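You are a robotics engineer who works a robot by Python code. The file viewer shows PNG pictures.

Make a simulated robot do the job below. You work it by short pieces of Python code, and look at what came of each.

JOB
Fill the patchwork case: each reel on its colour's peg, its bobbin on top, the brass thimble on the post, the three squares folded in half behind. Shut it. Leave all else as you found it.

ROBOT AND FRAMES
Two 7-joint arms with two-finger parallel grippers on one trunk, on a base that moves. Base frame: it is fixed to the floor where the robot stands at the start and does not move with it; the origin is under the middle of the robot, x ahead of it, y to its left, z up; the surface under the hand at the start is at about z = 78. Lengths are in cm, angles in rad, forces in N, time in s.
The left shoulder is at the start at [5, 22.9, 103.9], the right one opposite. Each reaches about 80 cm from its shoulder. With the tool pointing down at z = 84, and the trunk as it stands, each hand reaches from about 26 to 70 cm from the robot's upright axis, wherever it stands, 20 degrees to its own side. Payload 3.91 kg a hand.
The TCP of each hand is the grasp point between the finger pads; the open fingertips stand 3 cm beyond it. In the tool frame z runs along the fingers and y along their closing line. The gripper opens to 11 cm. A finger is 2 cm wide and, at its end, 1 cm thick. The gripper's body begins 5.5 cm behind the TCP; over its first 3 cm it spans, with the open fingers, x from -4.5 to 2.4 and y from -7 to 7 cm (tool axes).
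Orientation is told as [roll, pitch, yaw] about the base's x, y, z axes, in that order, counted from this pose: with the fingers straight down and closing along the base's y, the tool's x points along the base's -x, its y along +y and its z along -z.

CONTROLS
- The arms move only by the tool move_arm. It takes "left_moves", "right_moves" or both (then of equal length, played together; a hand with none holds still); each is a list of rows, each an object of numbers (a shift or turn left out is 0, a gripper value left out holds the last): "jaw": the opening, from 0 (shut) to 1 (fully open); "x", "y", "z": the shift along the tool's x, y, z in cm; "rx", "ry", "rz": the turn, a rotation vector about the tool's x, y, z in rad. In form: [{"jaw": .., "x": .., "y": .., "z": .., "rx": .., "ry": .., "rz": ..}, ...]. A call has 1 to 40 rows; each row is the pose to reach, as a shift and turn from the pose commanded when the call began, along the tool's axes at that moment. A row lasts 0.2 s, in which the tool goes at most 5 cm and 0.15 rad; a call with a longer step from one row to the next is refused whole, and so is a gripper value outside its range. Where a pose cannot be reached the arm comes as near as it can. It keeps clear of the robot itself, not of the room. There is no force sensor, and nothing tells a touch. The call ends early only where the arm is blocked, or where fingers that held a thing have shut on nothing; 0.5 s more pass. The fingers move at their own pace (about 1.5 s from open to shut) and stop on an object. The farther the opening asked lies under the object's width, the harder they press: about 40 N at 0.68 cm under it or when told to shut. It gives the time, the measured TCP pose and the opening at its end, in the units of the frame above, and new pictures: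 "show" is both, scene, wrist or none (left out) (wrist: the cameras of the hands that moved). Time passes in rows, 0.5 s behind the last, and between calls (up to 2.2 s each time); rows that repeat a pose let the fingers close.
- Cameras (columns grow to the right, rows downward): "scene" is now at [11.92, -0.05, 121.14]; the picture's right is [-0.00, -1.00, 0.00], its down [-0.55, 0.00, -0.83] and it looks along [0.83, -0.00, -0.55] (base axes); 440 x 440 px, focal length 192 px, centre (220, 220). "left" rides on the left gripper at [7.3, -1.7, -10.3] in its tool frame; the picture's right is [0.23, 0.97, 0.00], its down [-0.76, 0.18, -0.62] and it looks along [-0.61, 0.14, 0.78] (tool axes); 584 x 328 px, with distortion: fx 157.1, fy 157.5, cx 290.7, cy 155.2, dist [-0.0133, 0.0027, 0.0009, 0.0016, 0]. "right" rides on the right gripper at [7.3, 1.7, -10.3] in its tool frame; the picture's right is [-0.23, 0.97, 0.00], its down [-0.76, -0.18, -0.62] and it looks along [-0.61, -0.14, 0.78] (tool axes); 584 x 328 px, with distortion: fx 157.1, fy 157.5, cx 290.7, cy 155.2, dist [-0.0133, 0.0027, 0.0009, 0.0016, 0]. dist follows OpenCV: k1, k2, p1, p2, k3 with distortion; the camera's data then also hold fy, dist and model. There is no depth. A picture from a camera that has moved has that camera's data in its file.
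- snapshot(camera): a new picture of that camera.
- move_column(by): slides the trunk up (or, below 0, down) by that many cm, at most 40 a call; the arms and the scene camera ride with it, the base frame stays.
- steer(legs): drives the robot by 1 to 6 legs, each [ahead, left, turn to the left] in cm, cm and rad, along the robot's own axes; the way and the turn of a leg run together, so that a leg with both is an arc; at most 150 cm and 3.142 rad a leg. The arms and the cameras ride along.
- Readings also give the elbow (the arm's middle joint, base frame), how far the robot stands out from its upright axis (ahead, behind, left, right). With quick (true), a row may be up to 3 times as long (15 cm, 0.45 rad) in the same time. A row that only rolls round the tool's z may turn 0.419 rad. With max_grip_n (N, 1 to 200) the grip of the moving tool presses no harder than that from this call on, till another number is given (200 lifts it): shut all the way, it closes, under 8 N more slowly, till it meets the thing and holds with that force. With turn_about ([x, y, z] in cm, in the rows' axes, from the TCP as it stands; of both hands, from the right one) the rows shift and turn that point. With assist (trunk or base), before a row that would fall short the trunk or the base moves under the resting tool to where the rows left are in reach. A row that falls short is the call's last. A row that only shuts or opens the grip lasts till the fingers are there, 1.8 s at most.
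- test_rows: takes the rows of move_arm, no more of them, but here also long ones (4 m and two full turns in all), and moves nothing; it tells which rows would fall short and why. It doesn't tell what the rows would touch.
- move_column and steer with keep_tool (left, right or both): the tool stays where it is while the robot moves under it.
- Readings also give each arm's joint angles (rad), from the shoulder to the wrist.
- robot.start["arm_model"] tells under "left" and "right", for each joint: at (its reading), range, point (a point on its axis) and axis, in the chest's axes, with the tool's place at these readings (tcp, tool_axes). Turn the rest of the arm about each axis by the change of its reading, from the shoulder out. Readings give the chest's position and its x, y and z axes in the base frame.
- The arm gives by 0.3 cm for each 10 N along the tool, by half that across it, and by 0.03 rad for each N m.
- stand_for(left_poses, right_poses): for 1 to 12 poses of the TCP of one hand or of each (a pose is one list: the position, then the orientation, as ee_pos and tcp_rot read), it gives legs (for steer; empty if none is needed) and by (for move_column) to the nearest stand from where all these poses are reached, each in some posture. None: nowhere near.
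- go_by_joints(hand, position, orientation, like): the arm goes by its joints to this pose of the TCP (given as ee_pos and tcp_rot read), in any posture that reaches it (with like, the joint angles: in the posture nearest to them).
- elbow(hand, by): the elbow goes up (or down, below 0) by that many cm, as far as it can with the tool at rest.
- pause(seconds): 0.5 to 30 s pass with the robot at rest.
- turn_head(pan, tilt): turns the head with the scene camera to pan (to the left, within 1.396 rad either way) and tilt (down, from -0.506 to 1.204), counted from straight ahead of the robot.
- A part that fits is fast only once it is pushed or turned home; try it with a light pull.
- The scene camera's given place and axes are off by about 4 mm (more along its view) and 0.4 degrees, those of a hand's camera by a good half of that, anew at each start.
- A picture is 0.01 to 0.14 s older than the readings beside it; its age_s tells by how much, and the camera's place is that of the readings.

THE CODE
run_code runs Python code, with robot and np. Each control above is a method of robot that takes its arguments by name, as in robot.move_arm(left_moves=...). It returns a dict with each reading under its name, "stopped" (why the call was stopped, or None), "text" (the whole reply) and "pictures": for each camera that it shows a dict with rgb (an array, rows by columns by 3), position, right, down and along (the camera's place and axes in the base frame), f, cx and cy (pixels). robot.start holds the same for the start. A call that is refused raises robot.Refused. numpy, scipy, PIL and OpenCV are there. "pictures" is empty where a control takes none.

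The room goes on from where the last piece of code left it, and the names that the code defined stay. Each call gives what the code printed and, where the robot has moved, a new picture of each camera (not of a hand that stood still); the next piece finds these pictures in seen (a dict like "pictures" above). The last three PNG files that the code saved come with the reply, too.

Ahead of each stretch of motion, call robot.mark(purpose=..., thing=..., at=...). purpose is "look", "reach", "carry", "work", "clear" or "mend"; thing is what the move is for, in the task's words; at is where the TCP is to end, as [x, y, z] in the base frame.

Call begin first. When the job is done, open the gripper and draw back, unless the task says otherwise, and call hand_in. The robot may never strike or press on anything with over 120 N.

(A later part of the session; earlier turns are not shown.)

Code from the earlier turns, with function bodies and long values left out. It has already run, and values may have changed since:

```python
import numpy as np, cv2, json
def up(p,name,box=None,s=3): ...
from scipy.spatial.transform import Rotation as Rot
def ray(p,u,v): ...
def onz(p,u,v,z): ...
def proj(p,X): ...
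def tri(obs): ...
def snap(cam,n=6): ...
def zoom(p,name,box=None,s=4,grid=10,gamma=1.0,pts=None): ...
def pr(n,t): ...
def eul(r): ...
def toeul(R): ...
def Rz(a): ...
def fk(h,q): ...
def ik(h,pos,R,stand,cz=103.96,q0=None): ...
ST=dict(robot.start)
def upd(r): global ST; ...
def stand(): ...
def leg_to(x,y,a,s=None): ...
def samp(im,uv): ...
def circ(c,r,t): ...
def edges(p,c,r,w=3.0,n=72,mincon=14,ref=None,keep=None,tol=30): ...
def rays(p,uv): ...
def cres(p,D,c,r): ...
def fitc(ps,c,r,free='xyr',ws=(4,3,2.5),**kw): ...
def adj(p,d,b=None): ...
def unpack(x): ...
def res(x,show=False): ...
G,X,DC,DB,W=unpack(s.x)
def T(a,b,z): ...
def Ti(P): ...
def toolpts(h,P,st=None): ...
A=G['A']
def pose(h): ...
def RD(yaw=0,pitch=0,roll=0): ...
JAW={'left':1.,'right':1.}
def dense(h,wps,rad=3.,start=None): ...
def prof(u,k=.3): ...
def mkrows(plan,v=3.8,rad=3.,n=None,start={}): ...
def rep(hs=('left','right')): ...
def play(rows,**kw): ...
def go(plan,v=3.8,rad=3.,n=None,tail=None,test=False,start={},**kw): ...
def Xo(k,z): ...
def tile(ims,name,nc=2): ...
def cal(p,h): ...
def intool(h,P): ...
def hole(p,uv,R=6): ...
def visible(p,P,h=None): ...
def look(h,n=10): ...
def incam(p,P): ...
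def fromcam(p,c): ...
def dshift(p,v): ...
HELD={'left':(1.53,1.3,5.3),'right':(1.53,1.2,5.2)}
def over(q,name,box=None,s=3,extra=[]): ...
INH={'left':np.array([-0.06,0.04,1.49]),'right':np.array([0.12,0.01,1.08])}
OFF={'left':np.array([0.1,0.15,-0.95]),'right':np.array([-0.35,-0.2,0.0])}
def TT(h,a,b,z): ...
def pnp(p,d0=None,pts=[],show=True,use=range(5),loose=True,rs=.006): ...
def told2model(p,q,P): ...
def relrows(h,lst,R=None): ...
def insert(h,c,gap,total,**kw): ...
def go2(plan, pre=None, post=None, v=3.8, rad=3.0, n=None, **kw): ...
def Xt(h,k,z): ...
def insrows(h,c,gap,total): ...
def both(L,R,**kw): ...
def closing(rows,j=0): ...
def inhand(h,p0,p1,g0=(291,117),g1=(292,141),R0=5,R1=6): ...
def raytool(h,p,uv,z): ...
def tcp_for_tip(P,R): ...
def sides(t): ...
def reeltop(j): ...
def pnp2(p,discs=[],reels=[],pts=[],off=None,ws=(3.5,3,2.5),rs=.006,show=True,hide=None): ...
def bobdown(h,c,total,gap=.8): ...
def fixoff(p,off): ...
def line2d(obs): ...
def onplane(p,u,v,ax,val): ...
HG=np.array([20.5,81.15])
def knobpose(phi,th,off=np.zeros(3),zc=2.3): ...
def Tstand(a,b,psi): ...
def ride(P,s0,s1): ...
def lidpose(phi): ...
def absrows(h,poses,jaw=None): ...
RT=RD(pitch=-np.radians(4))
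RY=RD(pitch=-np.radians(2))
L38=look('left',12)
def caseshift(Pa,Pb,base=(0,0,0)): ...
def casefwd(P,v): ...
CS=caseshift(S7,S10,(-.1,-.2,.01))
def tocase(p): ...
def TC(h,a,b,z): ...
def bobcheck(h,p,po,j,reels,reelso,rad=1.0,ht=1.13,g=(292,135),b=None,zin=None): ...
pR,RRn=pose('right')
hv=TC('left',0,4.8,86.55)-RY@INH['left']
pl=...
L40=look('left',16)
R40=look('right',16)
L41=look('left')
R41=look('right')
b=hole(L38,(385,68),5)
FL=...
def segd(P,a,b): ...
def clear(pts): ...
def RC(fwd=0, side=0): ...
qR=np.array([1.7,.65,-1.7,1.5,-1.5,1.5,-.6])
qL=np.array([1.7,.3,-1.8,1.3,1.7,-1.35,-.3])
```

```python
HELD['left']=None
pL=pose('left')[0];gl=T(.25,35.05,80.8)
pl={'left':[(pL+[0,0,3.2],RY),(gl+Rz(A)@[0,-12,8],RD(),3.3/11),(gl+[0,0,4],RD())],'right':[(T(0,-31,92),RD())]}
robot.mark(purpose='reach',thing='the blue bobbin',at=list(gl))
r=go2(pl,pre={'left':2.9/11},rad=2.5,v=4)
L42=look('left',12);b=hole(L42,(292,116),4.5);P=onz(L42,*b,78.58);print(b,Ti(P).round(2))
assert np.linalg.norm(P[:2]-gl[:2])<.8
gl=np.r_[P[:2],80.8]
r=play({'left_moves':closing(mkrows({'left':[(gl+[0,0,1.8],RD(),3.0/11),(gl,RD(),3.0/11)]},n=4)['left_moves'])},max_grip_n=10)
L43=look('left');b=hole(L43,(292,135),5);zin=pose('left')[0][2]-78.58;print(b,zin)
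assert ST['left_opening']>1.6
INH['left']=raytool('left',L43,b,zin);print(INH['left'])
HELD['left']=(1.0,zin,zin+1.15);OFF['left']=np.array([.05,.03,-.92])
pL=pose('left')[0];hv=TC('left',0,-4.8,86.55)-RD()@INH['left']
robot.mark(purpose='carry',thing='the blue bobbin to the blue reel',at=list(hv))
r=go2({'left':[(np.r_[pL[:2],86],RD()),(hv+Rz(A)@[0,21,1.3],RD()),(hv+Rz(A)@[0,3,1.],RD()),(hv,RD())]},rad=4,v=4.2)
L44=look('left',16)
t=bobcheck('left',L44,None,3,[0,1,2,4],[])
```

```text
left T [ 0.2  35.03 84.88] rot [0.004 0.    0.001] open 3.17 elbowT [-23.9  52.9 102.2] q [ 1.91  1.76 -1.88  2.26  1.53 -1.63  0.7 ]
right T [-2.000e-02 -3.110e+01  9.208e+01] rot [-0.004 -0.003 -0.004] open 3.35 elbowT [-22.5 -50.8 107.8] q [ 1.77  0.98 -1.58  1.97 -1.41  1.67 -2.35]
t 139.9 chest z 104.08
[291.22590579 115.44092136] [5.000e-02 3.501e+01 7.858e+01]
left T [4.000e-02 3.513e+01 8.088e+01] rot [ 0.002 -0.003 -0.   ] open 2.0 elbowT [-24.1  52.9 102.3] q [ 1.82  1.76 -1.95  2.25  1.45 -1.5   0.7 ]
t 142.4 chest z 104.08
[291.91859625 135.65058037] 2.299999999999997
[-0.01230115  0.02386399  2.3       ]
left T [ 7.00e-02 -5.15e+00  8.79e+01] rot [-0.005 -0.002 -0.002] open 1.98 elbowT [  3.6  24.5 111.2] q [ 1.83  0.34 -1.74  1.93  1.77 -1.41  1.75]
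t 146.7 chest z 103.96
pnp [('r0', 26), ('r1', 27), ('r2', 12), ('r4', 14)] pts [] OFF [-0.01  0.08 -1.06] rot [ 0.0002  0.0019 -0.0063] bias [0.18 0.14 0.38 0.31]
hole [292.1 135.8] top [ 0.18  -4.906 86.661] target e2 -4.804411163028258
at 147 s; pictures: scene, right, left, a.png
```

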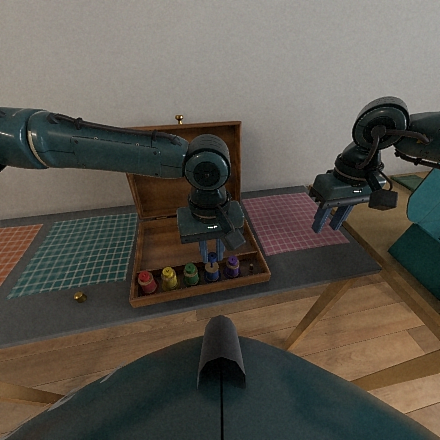

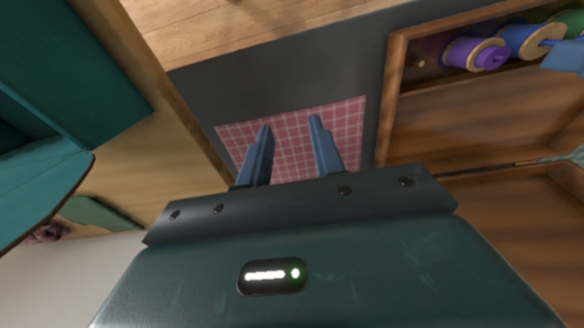

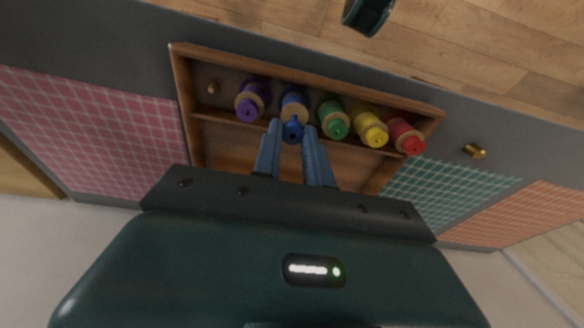

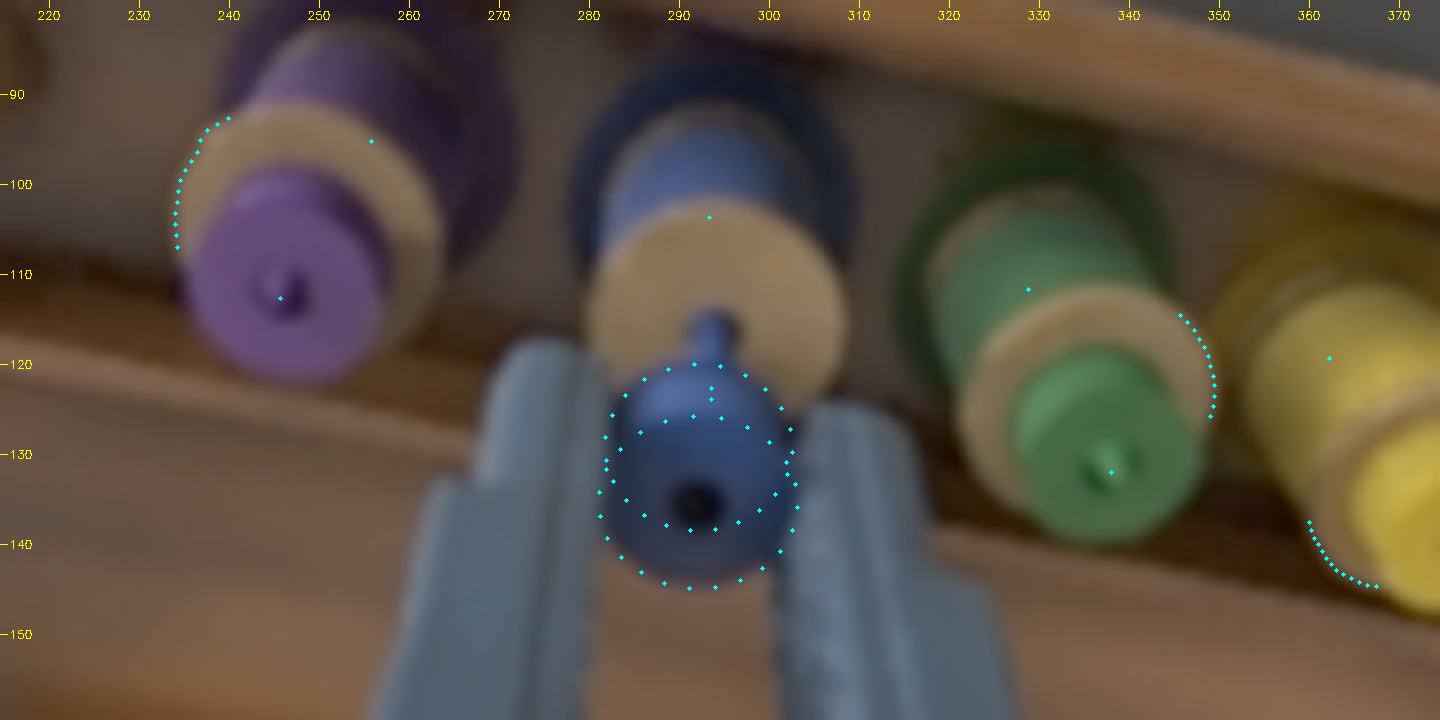

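```python
robot.mark(purpose='carry',thing='the blue bobbin down onto the blue reel',at=list(pose('left')[0]-[0,0,2.47]))
r=play({'left_moves':bobdown('left',(-.18,.13),2.47,.8)})
L45=look('left');R45=look('right')
tile([zoom(L45,None,(185,75,375,160),7,10,.6),zoom(R45,None,(394,10,584,95),7,10,.7)],'a.png',1)
```

```text
left T [-0.11 -4.99 85.45] rot [-0.005 -0.002  0.005] open 1.98 elbowT [  3.7  24.3 110.4] q [ 1.8   0.33 -1.79  1.95  1.72 -1.36  1.78]
t 148.3 chest z 104.01
at 148 s; pictures: scene, left, a.png
```

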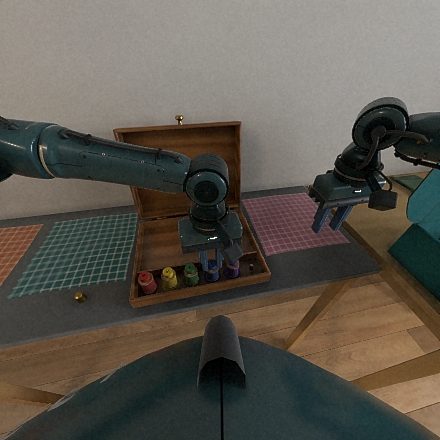

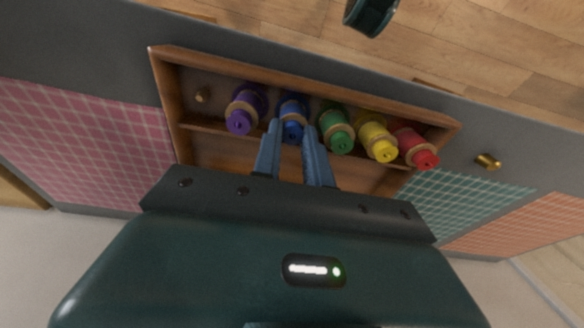

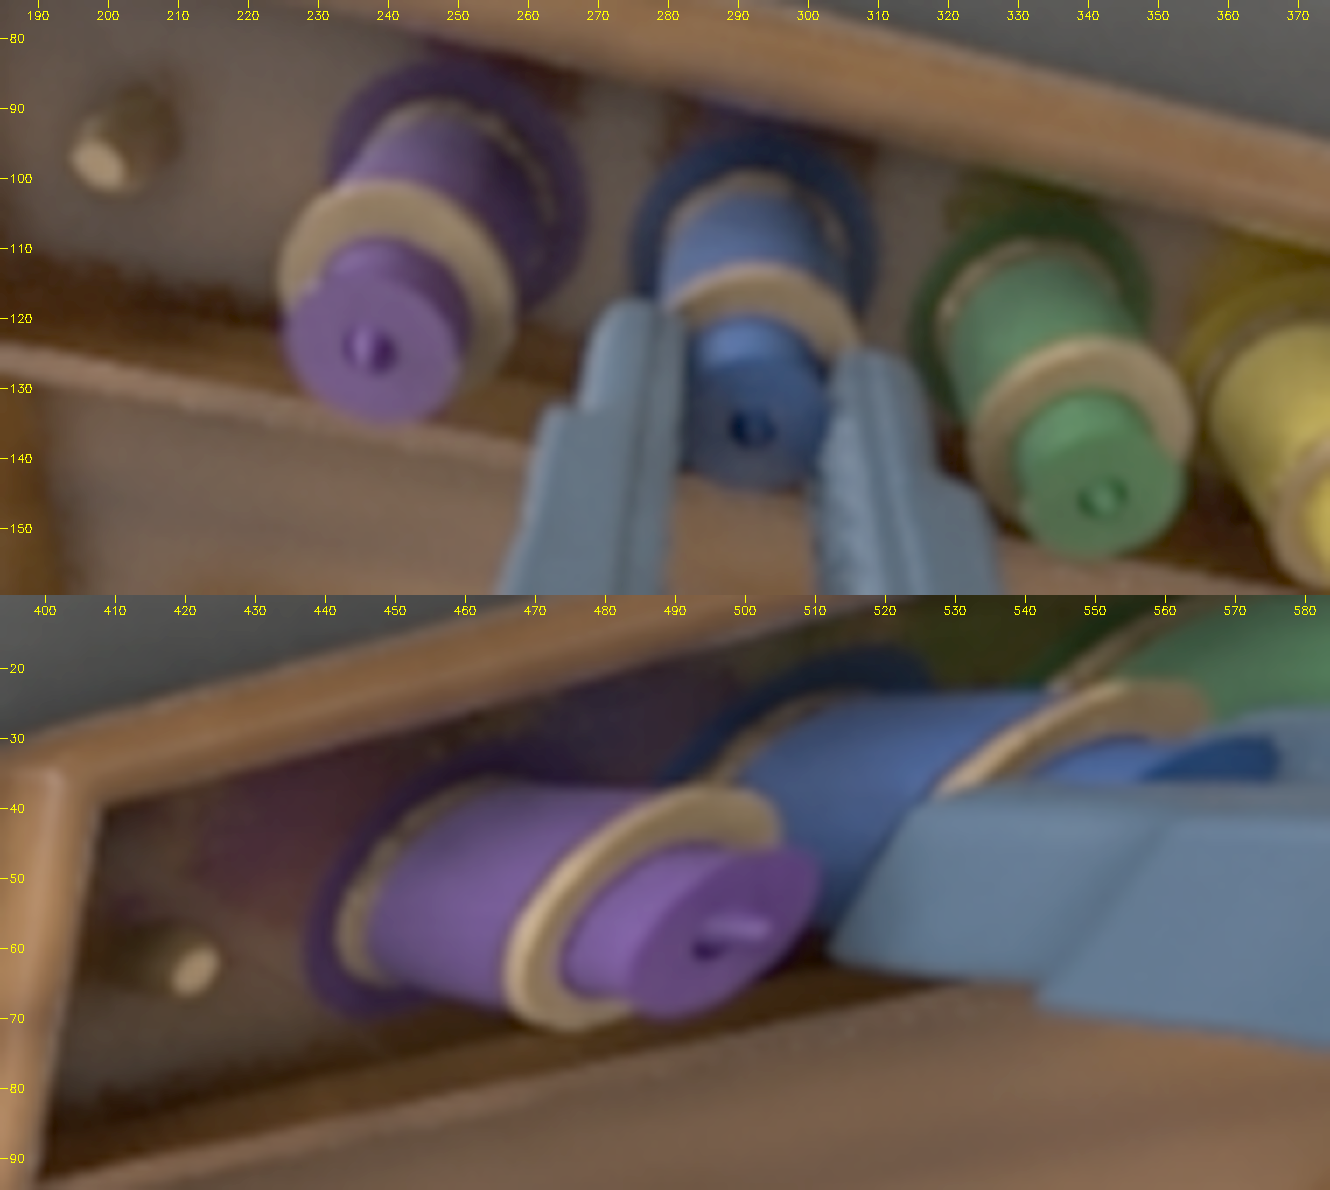

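```python
HELD['left']=None
pL=pose('left')[0];gl=T(.05,24.0,81.15)
robot.mark(purpose='reach',thing='the brass thimble',at=list(gl))
r=go2({'left':[(pL+[0,0,3.2],RD()),(gl+Rz(A)@[0,-8,7.5],RT,3.3/11),(gl+[0,0,3.5],RT),(gl,RT)]},pre={'left':2.9/11},post={'left':0},rad=2.5,v=3.8)
L46=look('left');assert ST['left_opening']>1.4
zoom(L46,'b.png',(240,100,340,160),8,10,.6)
HELD['left']=(.9,1.9,3.8);INH['left']=np.array([0.03,0.03,1.95])
pL=pose('left')[0];hv=TC('left',0,-14.42,83.3)-RT@INH['left']
pl={'left':[(np.r_[pL[:2],88.8],RT),(np.r_[hv[:2],89.2],RT),(hv,RT)]}
go(pl,test=True)
robot.mark(purpose='carry',thing='the brass thimble to the post',at=list(hv))
r=go2(pl,rad=2.5,v=4)
L47=look('left',16);R47=look('right',16)
tile([zoom(L47,None,(225,80,385,160),8,10,.6),zoom(R47,None,(360,25,520,105),8,10,.6)],'a.png',1)
```

```text
left T [ 0.14 24.02 81.13] rot [ 0.005 -0.062 -0.004] open 1.77 elbowT [-14.3  50.5 104.5] q [ 1.75  1.43 -1.92  2.4   1.4  -1.41  1.18]
t 153.0 chest z 104.02
every row is in reach
left T [-4.000e-02 -1.467e+01  8.449e+01] rot [ 0.    -0.072  0.003] open 1.77 elbowT [  3.   14.4 109.9] q [ 1.78  0.01 -1.79  1.65  1.69 -1.36  1.81]
t 157.1 chest z 103.98
at 157 s; pictures: scene, left, b.png, a.png
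```

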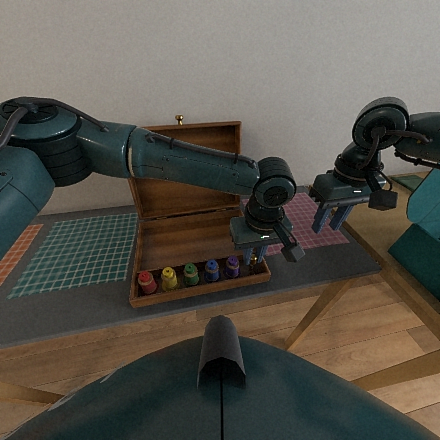

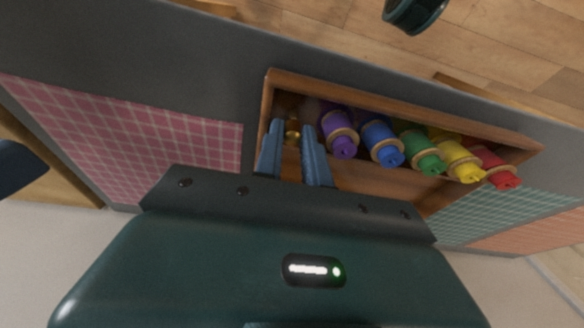

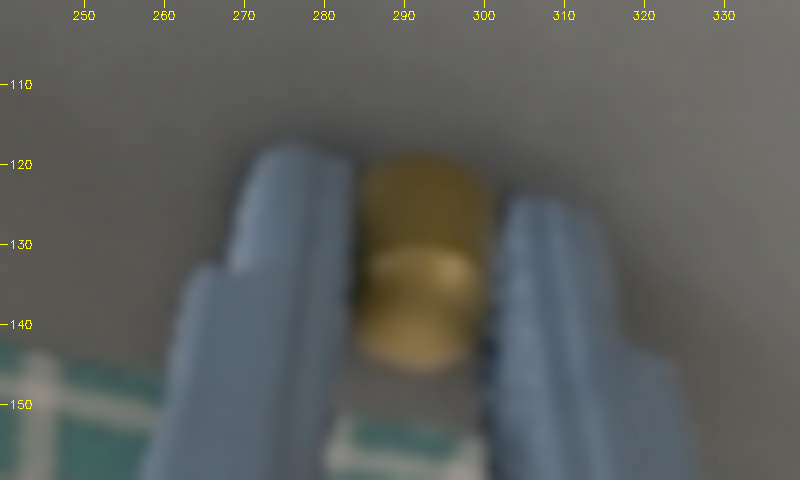

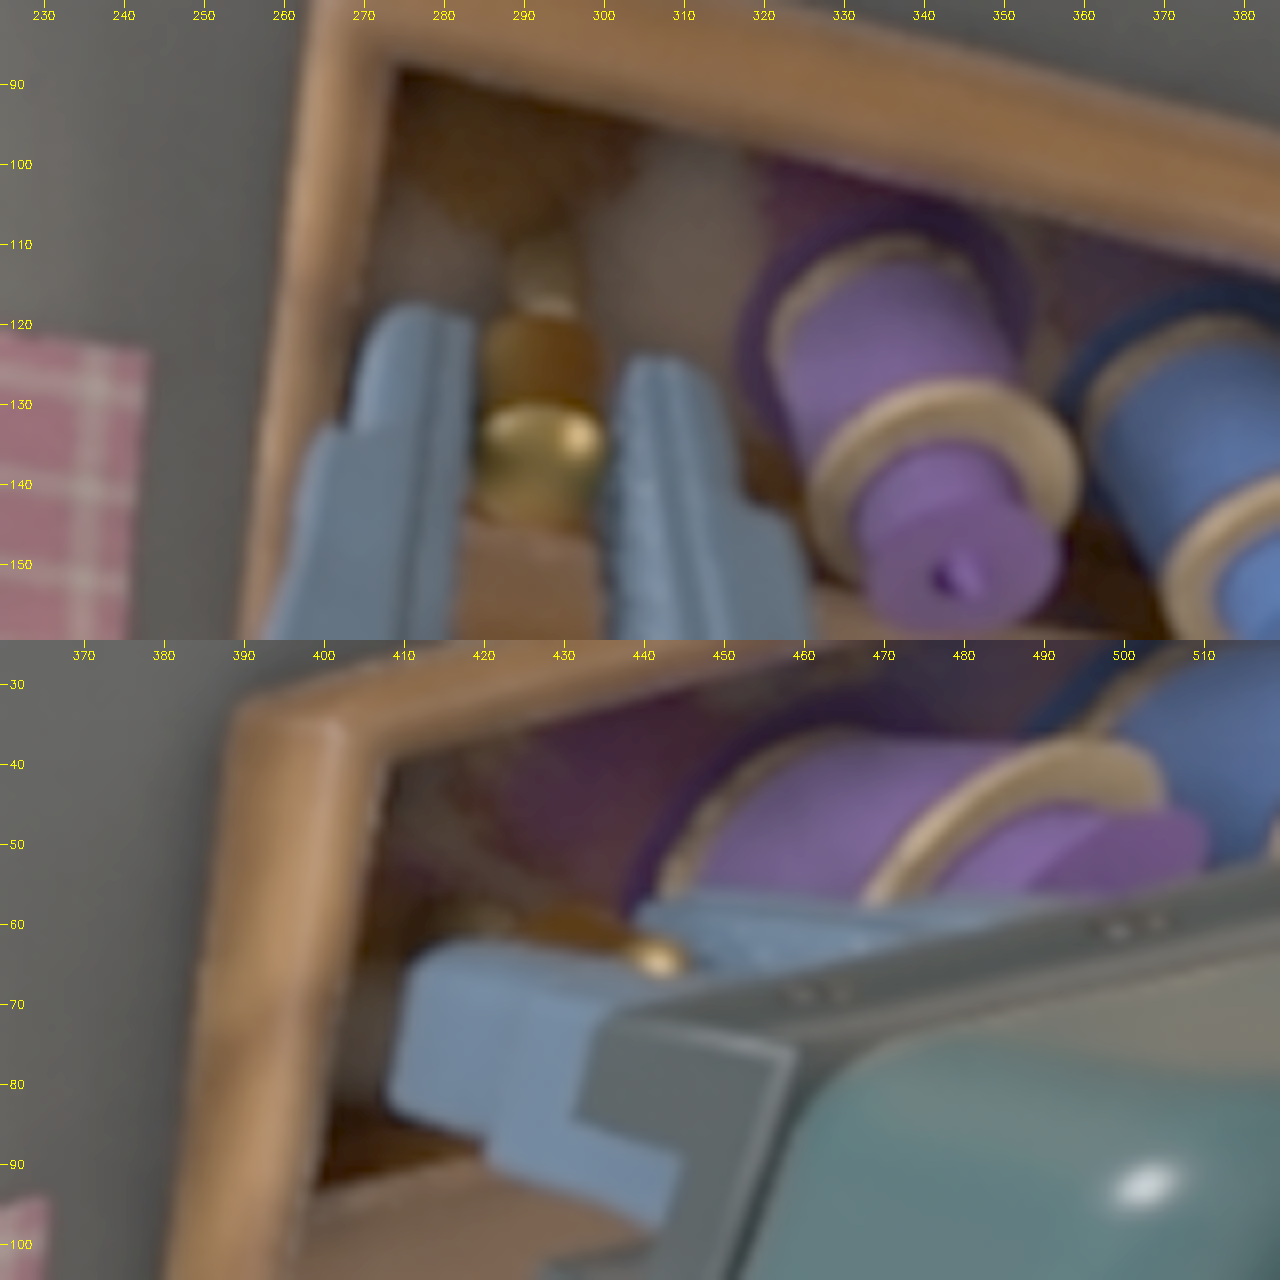

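```python
zb=pose('left')[0][2]-(81.13-77.38)
t=tri([(L45,198.5,98.3),(L47,292.8,120)]);print('post tri',Ti(t[0]).round(2),t[1])
for z in(79.4,79.6): print('post near edge',onplane(L47,292.8,116.5,2,z),'from L45',onplane(L45,198.5,98.3,2,z))
print('thimble bottom near edge',onplane(L47,292.2,118.5,2,zb),'top centre',onplane(L47,291.8,138,2,zb+1.8),'sides',onplane(L47,284,127,2,zb),onplane(L47,300.3,127,2,zb))
q=pnp2(tocase(L47),[],[0,1,2,3,4],ws=(4.5,3.5,2.5,2),rs=.003)
print(onplane(q,291.8,138,2,zb+1.8+.95),proj(q,T(0,-14.41,80.45)))
```

```text
post tri [-4.000e-02 -1.463e+01  7.970e+01] [0.01, 0.01]
post near edge [ -0.24 -14.69  79.4 ] from L45 [  0.09 -14.77  79.4 ]
post near edge [ -0.35 -14.71  79.6 ] from L45 [ -0.   -14.67  79.6 ]
thimble bottom near edge [ -0.74 -14.85  80.74] top centre [  0.17 -14.64  82.54] sides [  0.35 -15.41  80.74] [-4.000e-02 -1.387e+01  8.074e+01]
pnp [('r0', 12), ('r1', 29), ('r2', 28), ('r3', 26), ('r4', 14)] pts [] OFF [ 0.08  0.29 -1.18] rot [ 0.0002  0.0008 -0.0035] bias [0.23 0.2  0.09 0.19 0.07]
[  0.23 -14.62  83.49] [294.72101072 119.35497693]
at 157 s; pictures: none, as the robot has not moved
```

```python
robot.mark(purpose='carry',thing='the brass thimble down onto the post',at=list(pose('left')[0]-[0,0,2.55]))
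r=play({'left_moves':bobdown('left',(-.07,.05),2.55,1.1)})
L48=look('left',16);R48=look('right',16)
tile([zoom(L48,None,(225,90,385,160),8,10,.6),zoom(R48,None,(360,25,520,95),8,10,.6)],'a.png',1)
st1=Tstand(-36,2,-.45)
for h,P in[('left',(12,-16,95)),('right',(10,-33,93))]: print(h,Ti(ride(T(*P),st1,stand())))
```

```text
left T [ -0.11 -14.63  81.94] rot [ 0.    -0.072  0.003] open 1.77 elbowT [  3.2  14.  108.5] q [ 1.73  0.   -1.83  1.64  1.65 -1.32  1.82]
t 158.7 chest z 103.97
left [14.95365748 -5.04686724 95.        ]
right [ 17.228198   -22.01231641  93.        ]
at 159 s; pictures: scene, left, a.png
```

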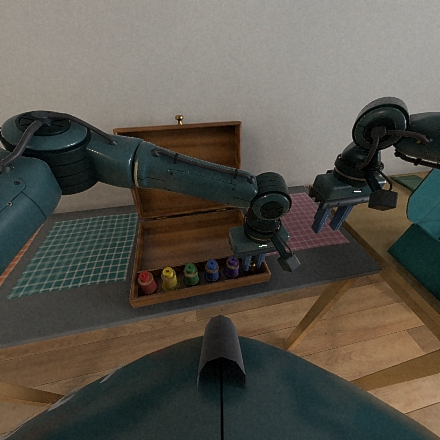

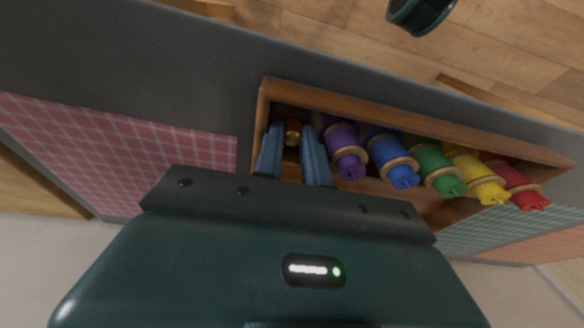

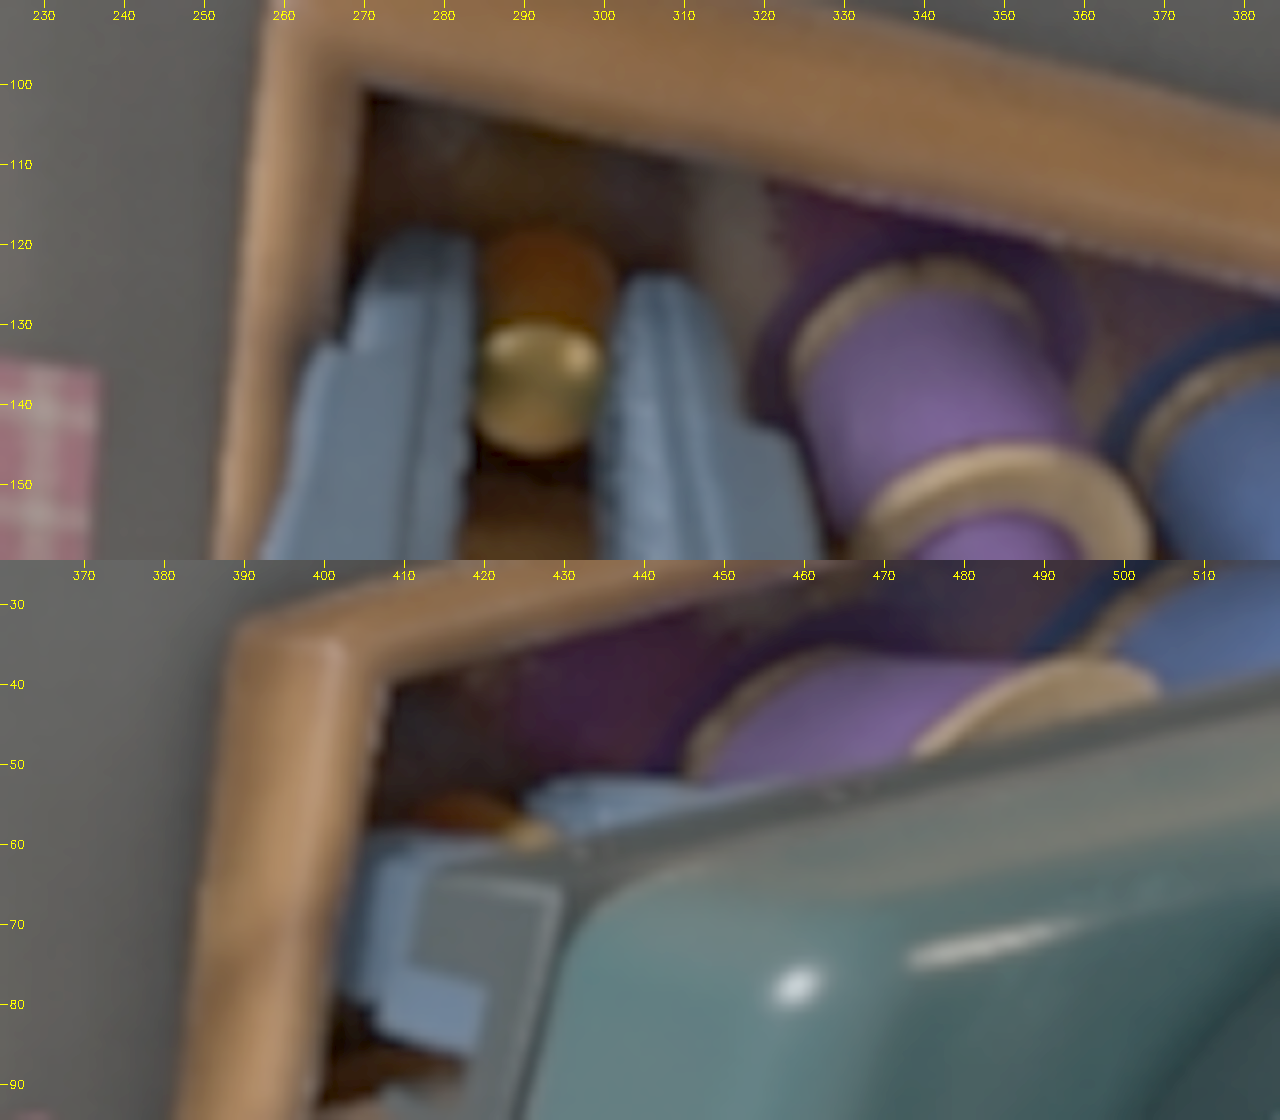

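```python
from scipy.spatial import cKDTree
def boxpts(x,y,z,st=.8):
    g=[np.linspace(a,b,max(2,int((b-a)/st)+1)) for a,b in(x,y,z)];P=np.array(np.meshgrid(*g,indexing='ij')).reshape(3,-1).T
    m=np.zeros(len(P),bool)
    for k,(a,b) in enumerate((x,y,z)): m|=(P[:,k]==a)|(P[:,k]==b)
    return P[m]
def handpts(h,op):
    s=-1 if h=='left' else 1;t=np.linspace(0,6.28,30)
    P=[boxpts((-4.5,2.4),(-7,7),(-8.5,-5.5)),boxpts((-4.8,3.2),(-6.5,6.5),(-11.5,-8.5)),boxpts((5.5,10.3),(s*1.7-2.6,s*1.7+2.6),(-14,-8.6))]
    for g in(-1,1):
        P+=[boxpts((-1,1),tuple(sorted((g*op/2,g*(op/2+1)))),(.8,3),.5),boxpts((-1,1),tuple(sorted((g*op/2,g*(op/2+1.7)))),(-5.5,.8),.5)]
    P+=[np.c_[5*np.cos(t),5*np.sin(t),0*t+z] for z in np.arange(-24,-11,1.)]
    return np.vstack(P)
def lidpts(phi):
    P=np.vstack([boxpts((.3,24.4),(-17.7,12.8),(3.8,4.5)),boxpts((.3,24.4),(-17.7,-16.9),(0,4.5)),boxpts((.3,24.4),(12,12.8),(0,4.5)),boxpts((23.6,24.4),(-17.7,12.8),(0,4.5)),boxpts((.3,1.1),(-17.7,12.8),(0,4.5)),boxpts((24.4,26.7),(-3.6,-1.5),(1,3))])
    a=np.radians(phi);return np.c_[HG[0]-P[:,0]*np.cos(a)+P[:,2]*np.sin(a),P[:,1],HG[1]+P[:,0]*np.sin(a)+P[:,2]*np.cos(a)]
def toB(P): return np.array(P)@Rz(A).T+[G['ox'],G['oy'],0]
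def mkenv(phi=102.3):
    t=np.linspace(0,6.28,20)
    case=np.vstack([boxpts((-3.8,20.1),(-17.7,-16.9),(78.2,81.1),.5),boxpts((-3.8,20.1),(12,12.8),(78.2,81.1),.5),boxpts((-3.8,-3),(-17.7,12.8),(78.2,81.1),.5),boxpts((19.3,20.1),(-17.7,12.8),(78.2,81.1),.5),boxpts((3,3.5),(-17,12),(79,80.8),.5)]+[np.c_[r*np.cos(t),(2-j)*4.8+r*np.sin(t),0*t+z] for j in range(5) for r,z in[(1.55,82.9),(1,84.1),(.2,84.65)]])
    flap=np.vstack([FL]+[[-2,b,z] for b in np.arange(-70,-46,1.) for z in np.arange(92,107,1.)])
    return dict(case=cKDTree(casefwd(toB(case),CS)),lid=cKDTree(casefwd(toB(lidpts(phi)),CS)),flap=cKDTree(toB(flap)))
ENV=mkenv()
def check(seq,st=None,q0=None,off=True):
    # seq: {hand:[(p,R,jaw)]}
    st=stand() if st is None else st;q={h:np.array((q0 or {}).get(h,ST[h+'_joint angles'])) for h in('left','right')};out={};n=max(len(v) for v in seq.values())
    def put(k,v,i):
        if k not in out or v<out[k][0]: out[k]=(round(float(v),1),i)
    for i in range(n):
        H={}
        for h in('left','right'):
            p,R,j=seq[h][min(i,len(seq[h])-1)] if h in seq else (*pose(h),JAW[h])
            q[h],e,pts=ik(h,p,R,st,ST['chest position'][2],q[h]);put(h+' -ikerr',-e,i);put(h+' elbowroom',2.513-q[h][3],i)
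            H[h]=handpts(h,j*11)@R.T+p-(Rz(A)@OFF[h] if off else 0);arm=pts[3]+np.linspace(0,1,15)[:,None]*(pts[5]-pts[3]);H[h+'a']=arm
            for k,tr in ENV.items():
                put(h+' hand-'+k,tr.query(H[h])[0].min(),i)
                if k!='case': put(h+' arm-'+k,(tr.query(arm)[0]-np.linspace(6,4.5,15)).min(),i)
        put('hand-hand',cKDTree(H['left']).query(H['right'])[0].min(),i)
        put('hand-arm',min(cKDTree(H['left']).query(H['righta'])[0].min(),cKDTree(H['right']).query(H['lefta'])[0].min())-4.5,i)
    print({k:v for k,v in out.items() if v[0]<6 and not(k.endswith('ikerr') and v[0]>-.05)});return q
def rows2seq(rows):
    seq={}
    for k,rs in rows.items():
        h=k[:-6];p0,R0_=pose(h);j=JAW[h];seq[h]=[]
        for x in rs:
            j=x.get('jaw',j);seq[h].append((p0+R0_@[x.get(a,0) for a in'xyz'],R0_@Rot.from_rotvec([x.get(a,0) for a in('rx','ry','rz')]).as_matrix(),j))
    return seq
pL=pose('left')[0];Y=Rz(.25)
JAW['left']=2.35/11
pl={'left':[(pL+[0,0,7],RT),(T(6,-4,93),RD(yaw=-.5)),(T(12,-1,94),Y@RC(0,0),4.5/11)],'right':[(T(8,-30,93),RD(yaw=-.15)),(T(14,-22,93),Y@RC(0,5),4.5/11)]}
rows=mkrows(pl,4,3);seq=rows2seq(rows);q=check(seq);print(robot.test_rows(**rows)['text'])
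s0=stand()
for u in(.5,1):
    s_=s0+(st1-s0)*u;print(u);check({h:[(ride(seq[h][-1][0],s0,s_),Rz(s_[2]-s0[2])@seq[h][-1][1],.4)] for h in seq},s_,q)
```

```text
{'left elbowroom': (0.8, 8), 'left hand-case': (0.4, 0), 'left hand-lid': (5.6, 16), 'right elbowroom': (0.6, 0), 'right hand-lid': (3.8, 16), 'right arm-flap': (3.0, 4), 'hand-hand': (1.9, 3), 'hand-arm': (4.7, 1)}
every row is in reach
0.5
{'left elbowroom': (0.9, 0), 'right elbowroom': (1.2, 0), 'hand-hand': (4.3, 0)}
1
{'left elbowroom': (0.9, 0), 'right elbowroom': (1.2, 0), 'hand-hand': (4.3, 0)}
at 159 s; pictures: scene
```

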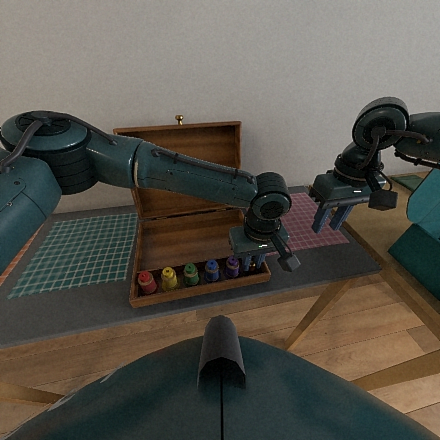

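```python
HELD['left']=None
robot.mark(purpose='reach',thing='the pink square, after letting go of the thimble',at=list(T(15.6,-22.8,83)))
r=go2(pl,pre={'left':2.35/11},rad=3,v=4)
S11=snap('scene',12)
r=upd(robot.steer(legs=[leg_to(*st1)]));print(Ti(np.r_[stand()[:2],0]).round(2),stand()[2]-A);rep()
L49=look('left',12);R49=look('right',12);S12=snap('scene',12)
pl={'left':[(tcp_for_tip(T(15.6,-22.8,86),RC(0,0)),RC(0,0)),(tcp_for_tip(T(15.6,-22.8,80.5),RC(0,0)),RC(0,0))],'right':[(tcp_for_tip(T(15.6,-40.2,86),RC(0,5)),RC(0,5)),(tcp_for_tip(T(15.6,-40.2,81),RC(0,5)),RC(0,5))]}
rows=mkrows(pl,3.8,3);q=check(rows2seq(rows));print(robot.test_rows(**rows)['text'])
zoom(S11,'a.png',(120,230,290,320),8,10,.7)
```

```text
left T [11.97 -1.05 93.97] rot [ 0.005 -0.003 -1.32 ] open 4.37 elbowT [  3.2  27.6 110.7] q [ 1.81  0.44 -1.61  1.59  1.78 -1.63  0.02]
right T [ 13.99 -21.97  92.93] rot [ 0.004 -0.087 -1.321] open 4.42 elbowT [ -9.9 -39.1 110.5] q [ 1.8   0.42 -1.68  1.37 -1.44  1.64 -1.08]
t 163.0 chest z 103.99
[-36.02   2.     0.  ] -0.4482562565101572
left T [ 10.14 -11.25  94.01] rot [ 0.005 -0.002 -1.568] open 4.37 elbowT [  8.7  18.7 110.8] q [ 1.81  0.44 -1.61  1.59  1.78 -1.63  0.02]
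right T [  6.9  -32.06  92.92] rot [ 0.004 -0.087 -1.568] open 4.42 elbowT [-20.5 -42.8 110.5] q [ 1.8   0.42 -1.68  1.37 -1.44  1.64 -1.09]
{'left elbowroom': (1.0, 0), 'left hand-case': (4.1, 7), 'left hand-lid': (2.3, 7), 'right elbowroom': (1.2, 0), 'right arm-flap': (2.3, 7), 'hand-hand': (0.6, 7), 'hand-arm': (3.1, 7)}
every row is in reach
at 164 s; pictures: scene, right, left, a.png
```

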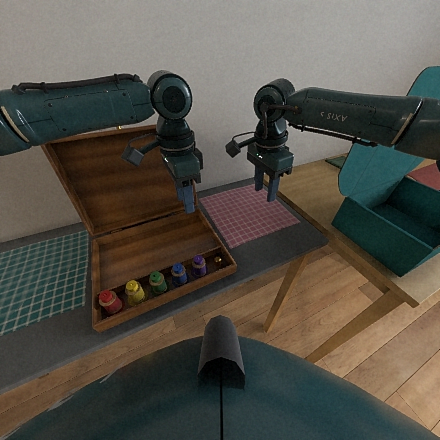

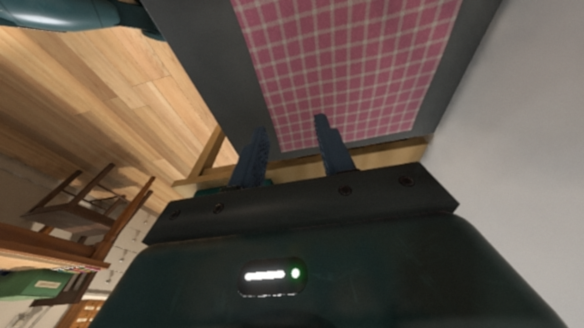

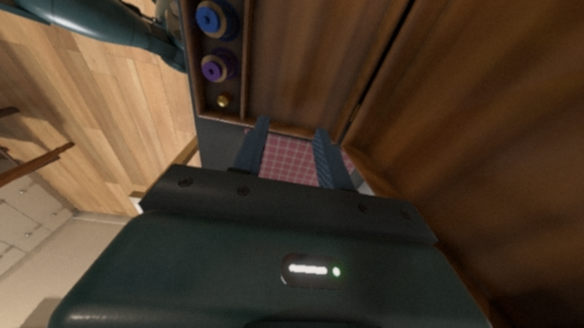

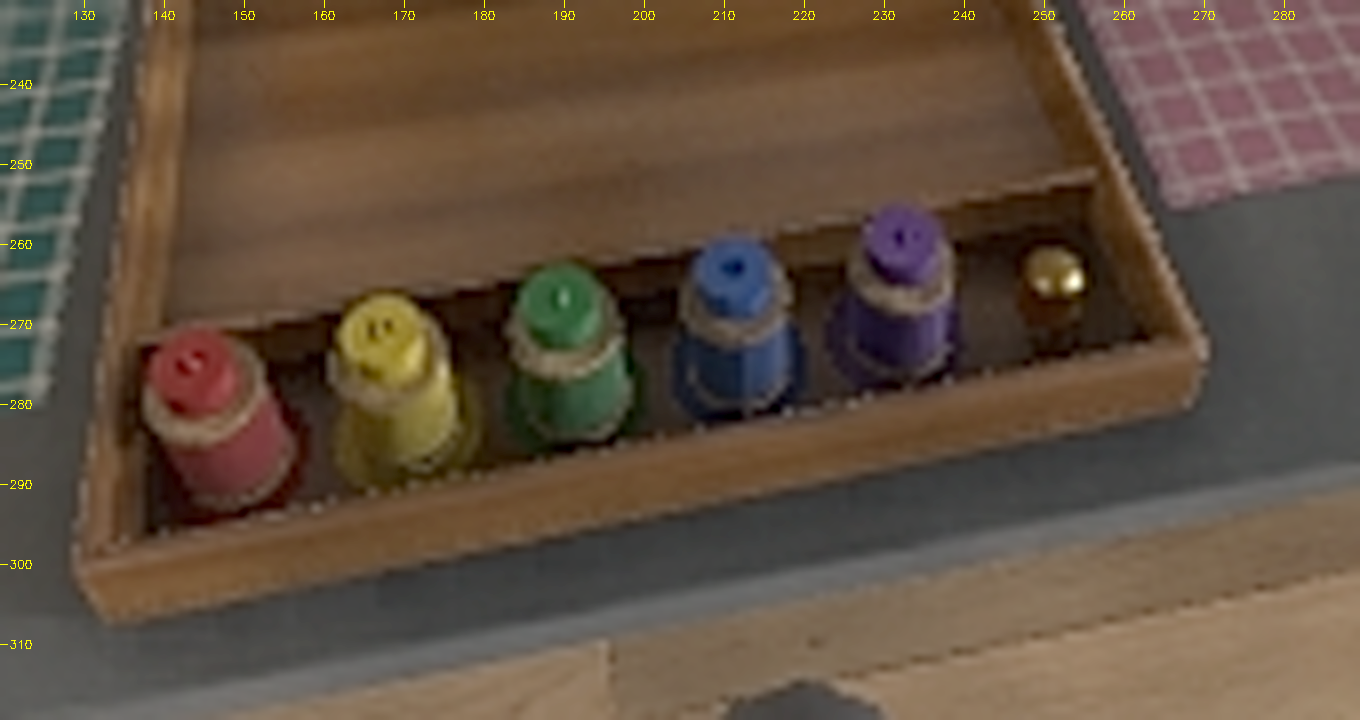

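```python
RL,RR_=RC(0,1.5),RC(0,4)
pl={'left':[(tcp_for_tip(T(15.4,-22.5,86),RL),RL),(tcp_for_tip(T(15.6,-22.5,80.3),RL),RL)],'right':[(tcp_for_tip(T(15.2,-39.8,86),RR_),RR_),(tcp_for_tip(T(15.4,-40.3,81),RR_),RR_)]}
rows=mkrows(pl,3.5,3);q=check(rows2seq(rows))
robot.mark(purpose='reach',thing="the pink square's middle line",at=list(pl['left'][-1][0]))
r=play(rows)
L50=look('left',12);R50=look('right',12);S13=snap('scene',12)
zoom(L50,'a.png',(80,0,520,190),3.4,20,.7);zoom(R50,'b.png',(80,0,520,190),3.4,20,.7);zoom(S13,'c.png',(170,100,440,290),5,10,.7)
```

```text
{'left elbowroom': (1.0, 0), 'left hand-case': (3.7, 7), 'left hand-lid': (1.7, 7), 'left arm-lid': (5.7, 7), 'right elbowroom': (1.2, 0), 'right arm-flap': (1.9, 7), 'hand-hand': (1.4, 5), 'hand-arm': (3.8, 7)}
left T [ 15.6  -22.49  83.2 ] rot [ 0.003 -0.023 -1.569] open 4.37 elbowT [  6.2   6.5 104.4] q [ 1.59  0.04 -1.69  0.92  1.66 -1.47 -0.25]
right T [ 15.4  -40.07  83.9 ] rot [-0.002 -0.07  -1.571] open 4.42 elbowT [-14.5 -36.3 104.4] q [ 1.59  0.14 -1.72  0.58 -1.51  1.51 -1.58]
t 166.4 chest z 103.96
at 166 s; pictures: scene, right, left, a.png, b.png, c.png
```

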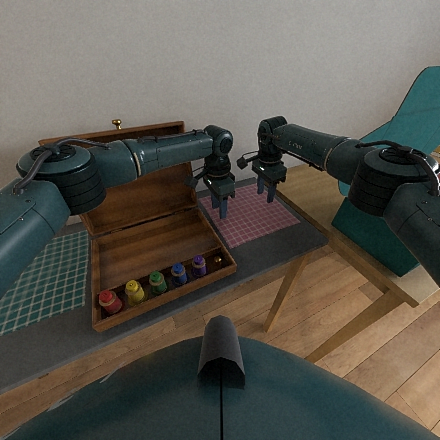

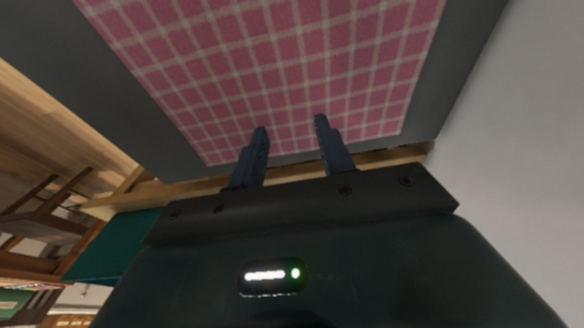

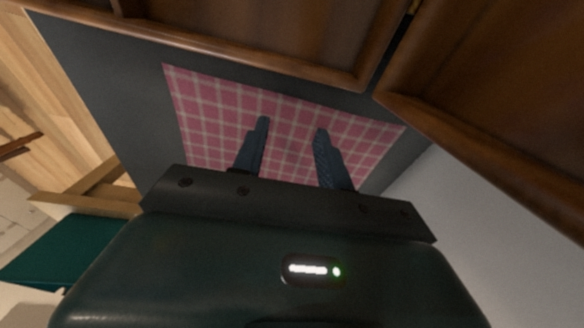

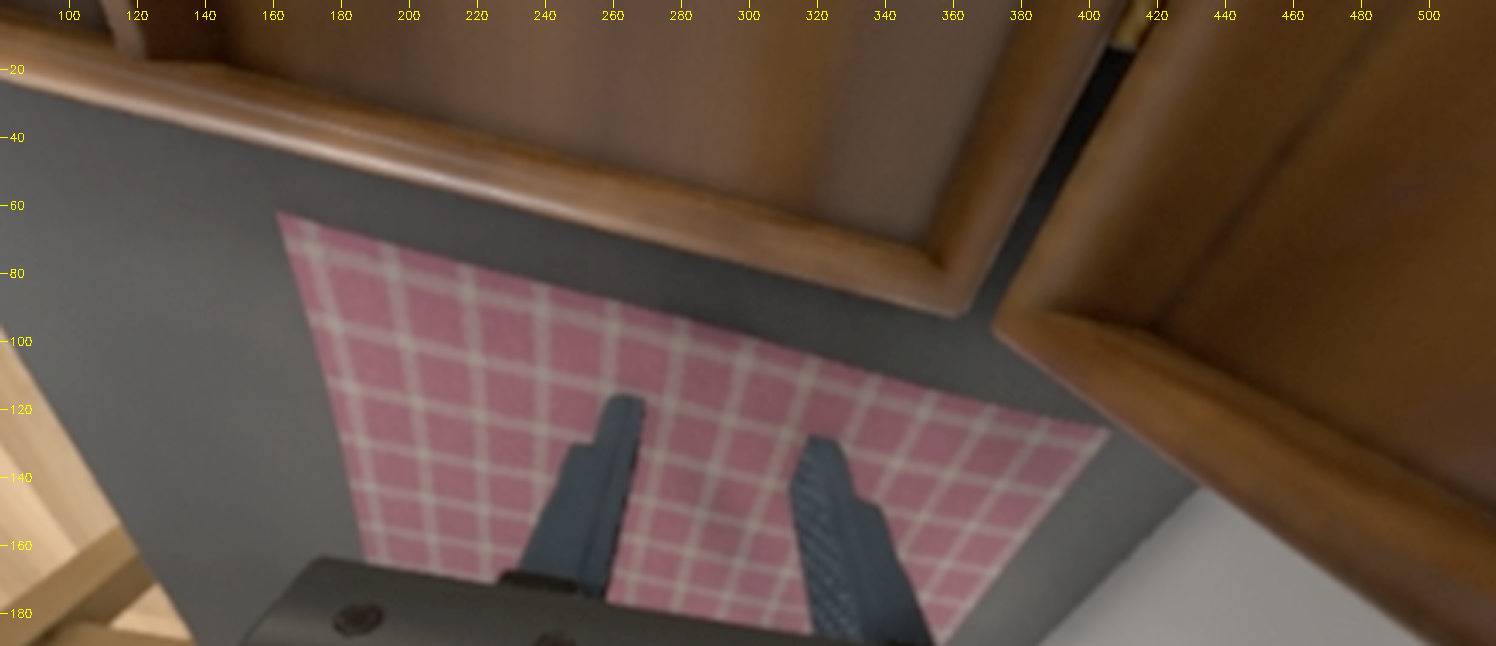

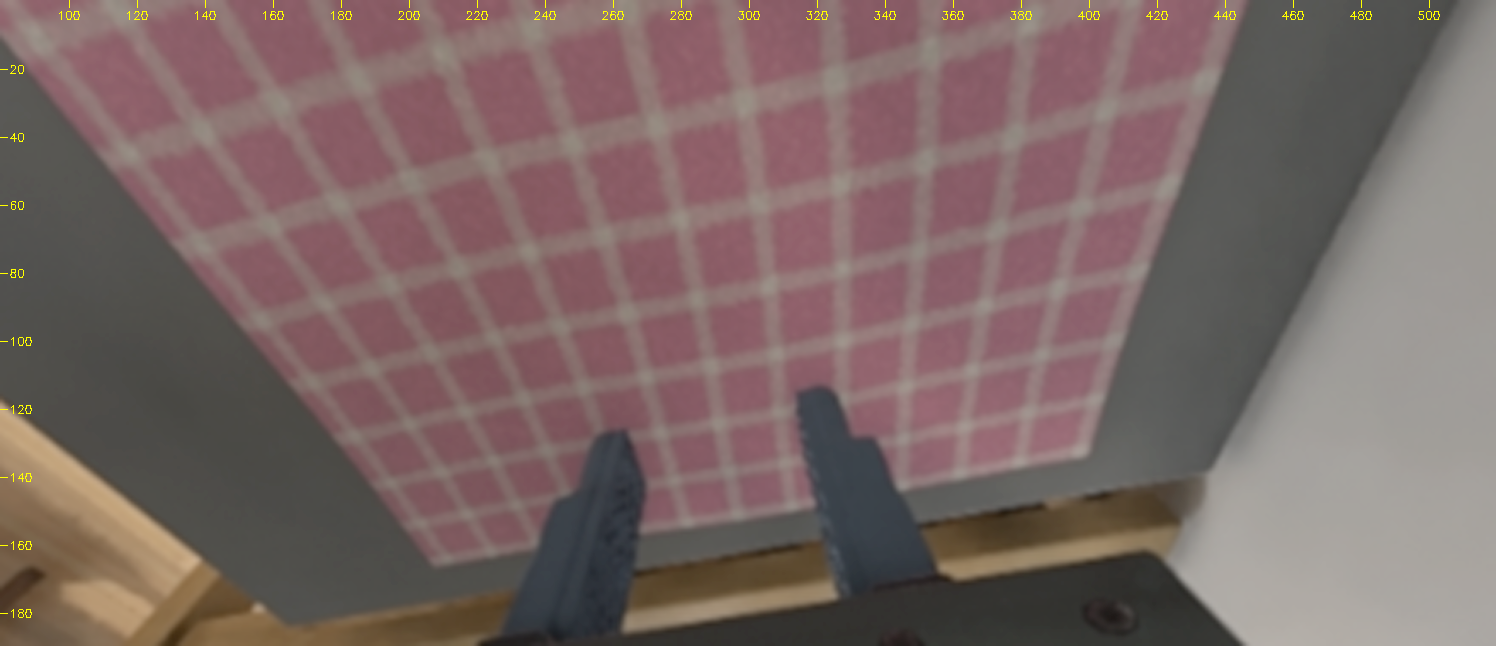

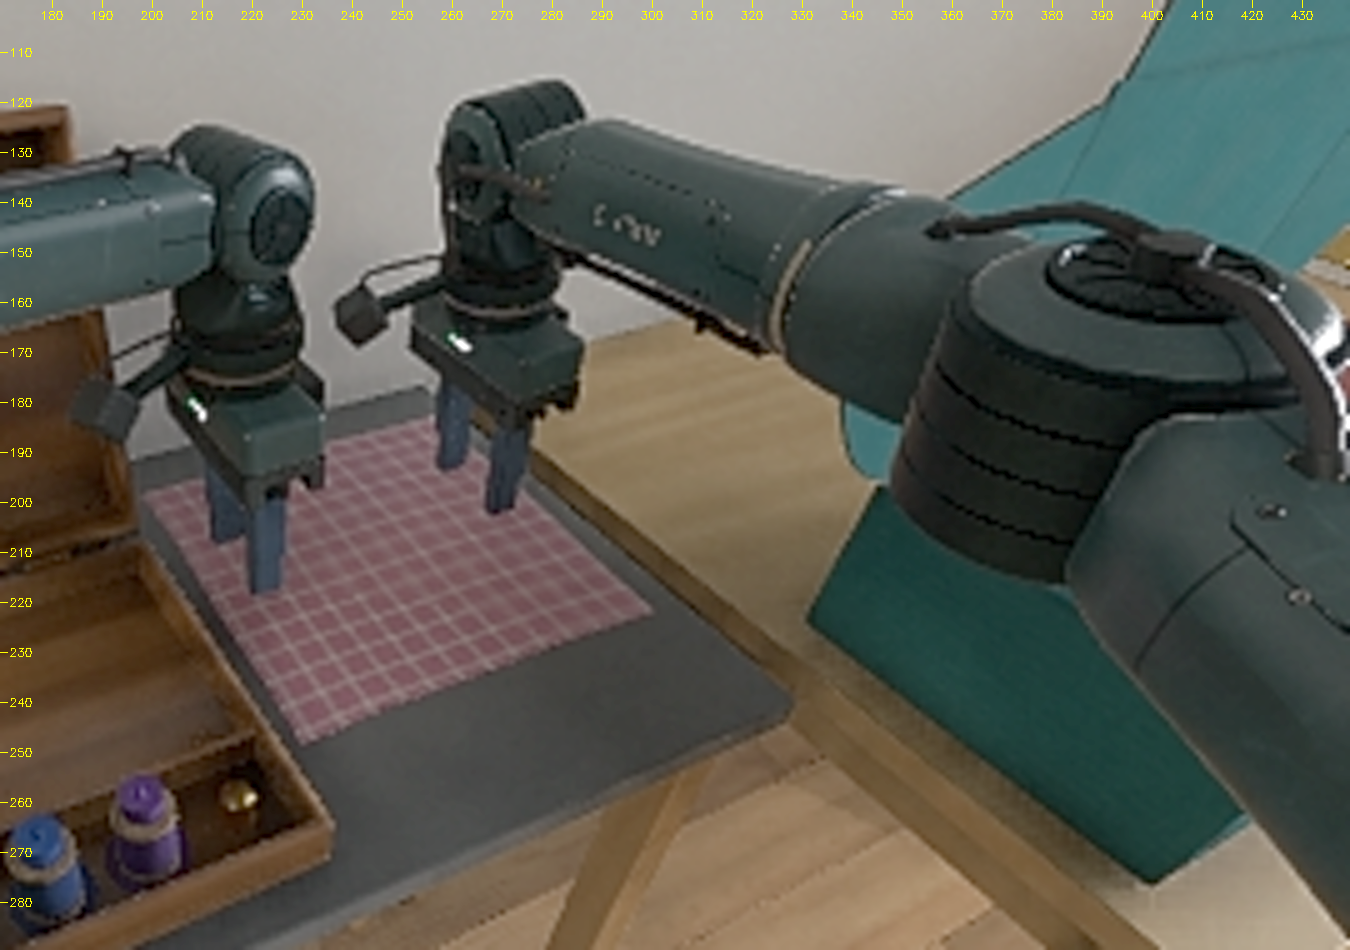

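```python
def clothfit(p,n,f,size=25.1):
    a=onplane(p,*n,2,78);b=onplane(p,*f,2,78);zc=p['position'][2];z=zc-(zc-78)*size/np.linalg.norm(a-b)
    a=onplane(p,*n,2,z);b=onplane(p,*f,2,z);print('z',round(z,2),a,b,'mid',((a+b)/2).round(2));return z,(a+b)/2
clothfit(L50,(160.7,61.7),(406.5,126));clothfit(R50,(207,166.3),(400.3,134))
Sm=adj(S13,DC['S']);print([onplane(Sm,*uv,2,78.25) for uv in[(229.5,248.5),(300.3,221.7),(198,198),(255.5,183)]])
t=tri([(R49,281,152.3),(R50,207,166.3)]);print(Ti(t[0]).round(2),t[1])
t=tri([(R49,411.5,130.5),(R50,400.3,134)]);print(Ti(t[0]).round(2),t[1])
t=tri([(L48,237,135.5),(L50,160.7,61.7),(L44,176.5,99)]);print(Ti(t[0]).round(2),t[1])
tile([zoom(R49,None,(265,135,305,165),14,10,.7),zoom(R49,None,(392,115,432,145),14,10,.7)],'a.png')
```

```text
z 77.4 [  3.05 -19.95  77.4 ] [ 28.15 -20.4   77.4 ] mid [ 15.6  -20.17  77.4 ]
z 78.12 [  2.43 -45.12  78.12] [ 27.52 -45.57  78.12] mid [ 14.98 -45.34  78.12]
[array([  2.99, -19.92,  78.25]), array([  2.8 , -45.  ,  78.25]), array([ 28.38, -20.47,  78.25]), array([ 27.88, -44.84,  78.25])]
[  2.24 -45.27  77.92] [0.01, 0.01]
[ 28.06 -46.27  77.34] [0.01, 0.01]
[  3.02 -20.02  77.4 ] [0.08, 0.07, 0.06]
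at 166 s; pictures: a.png
```

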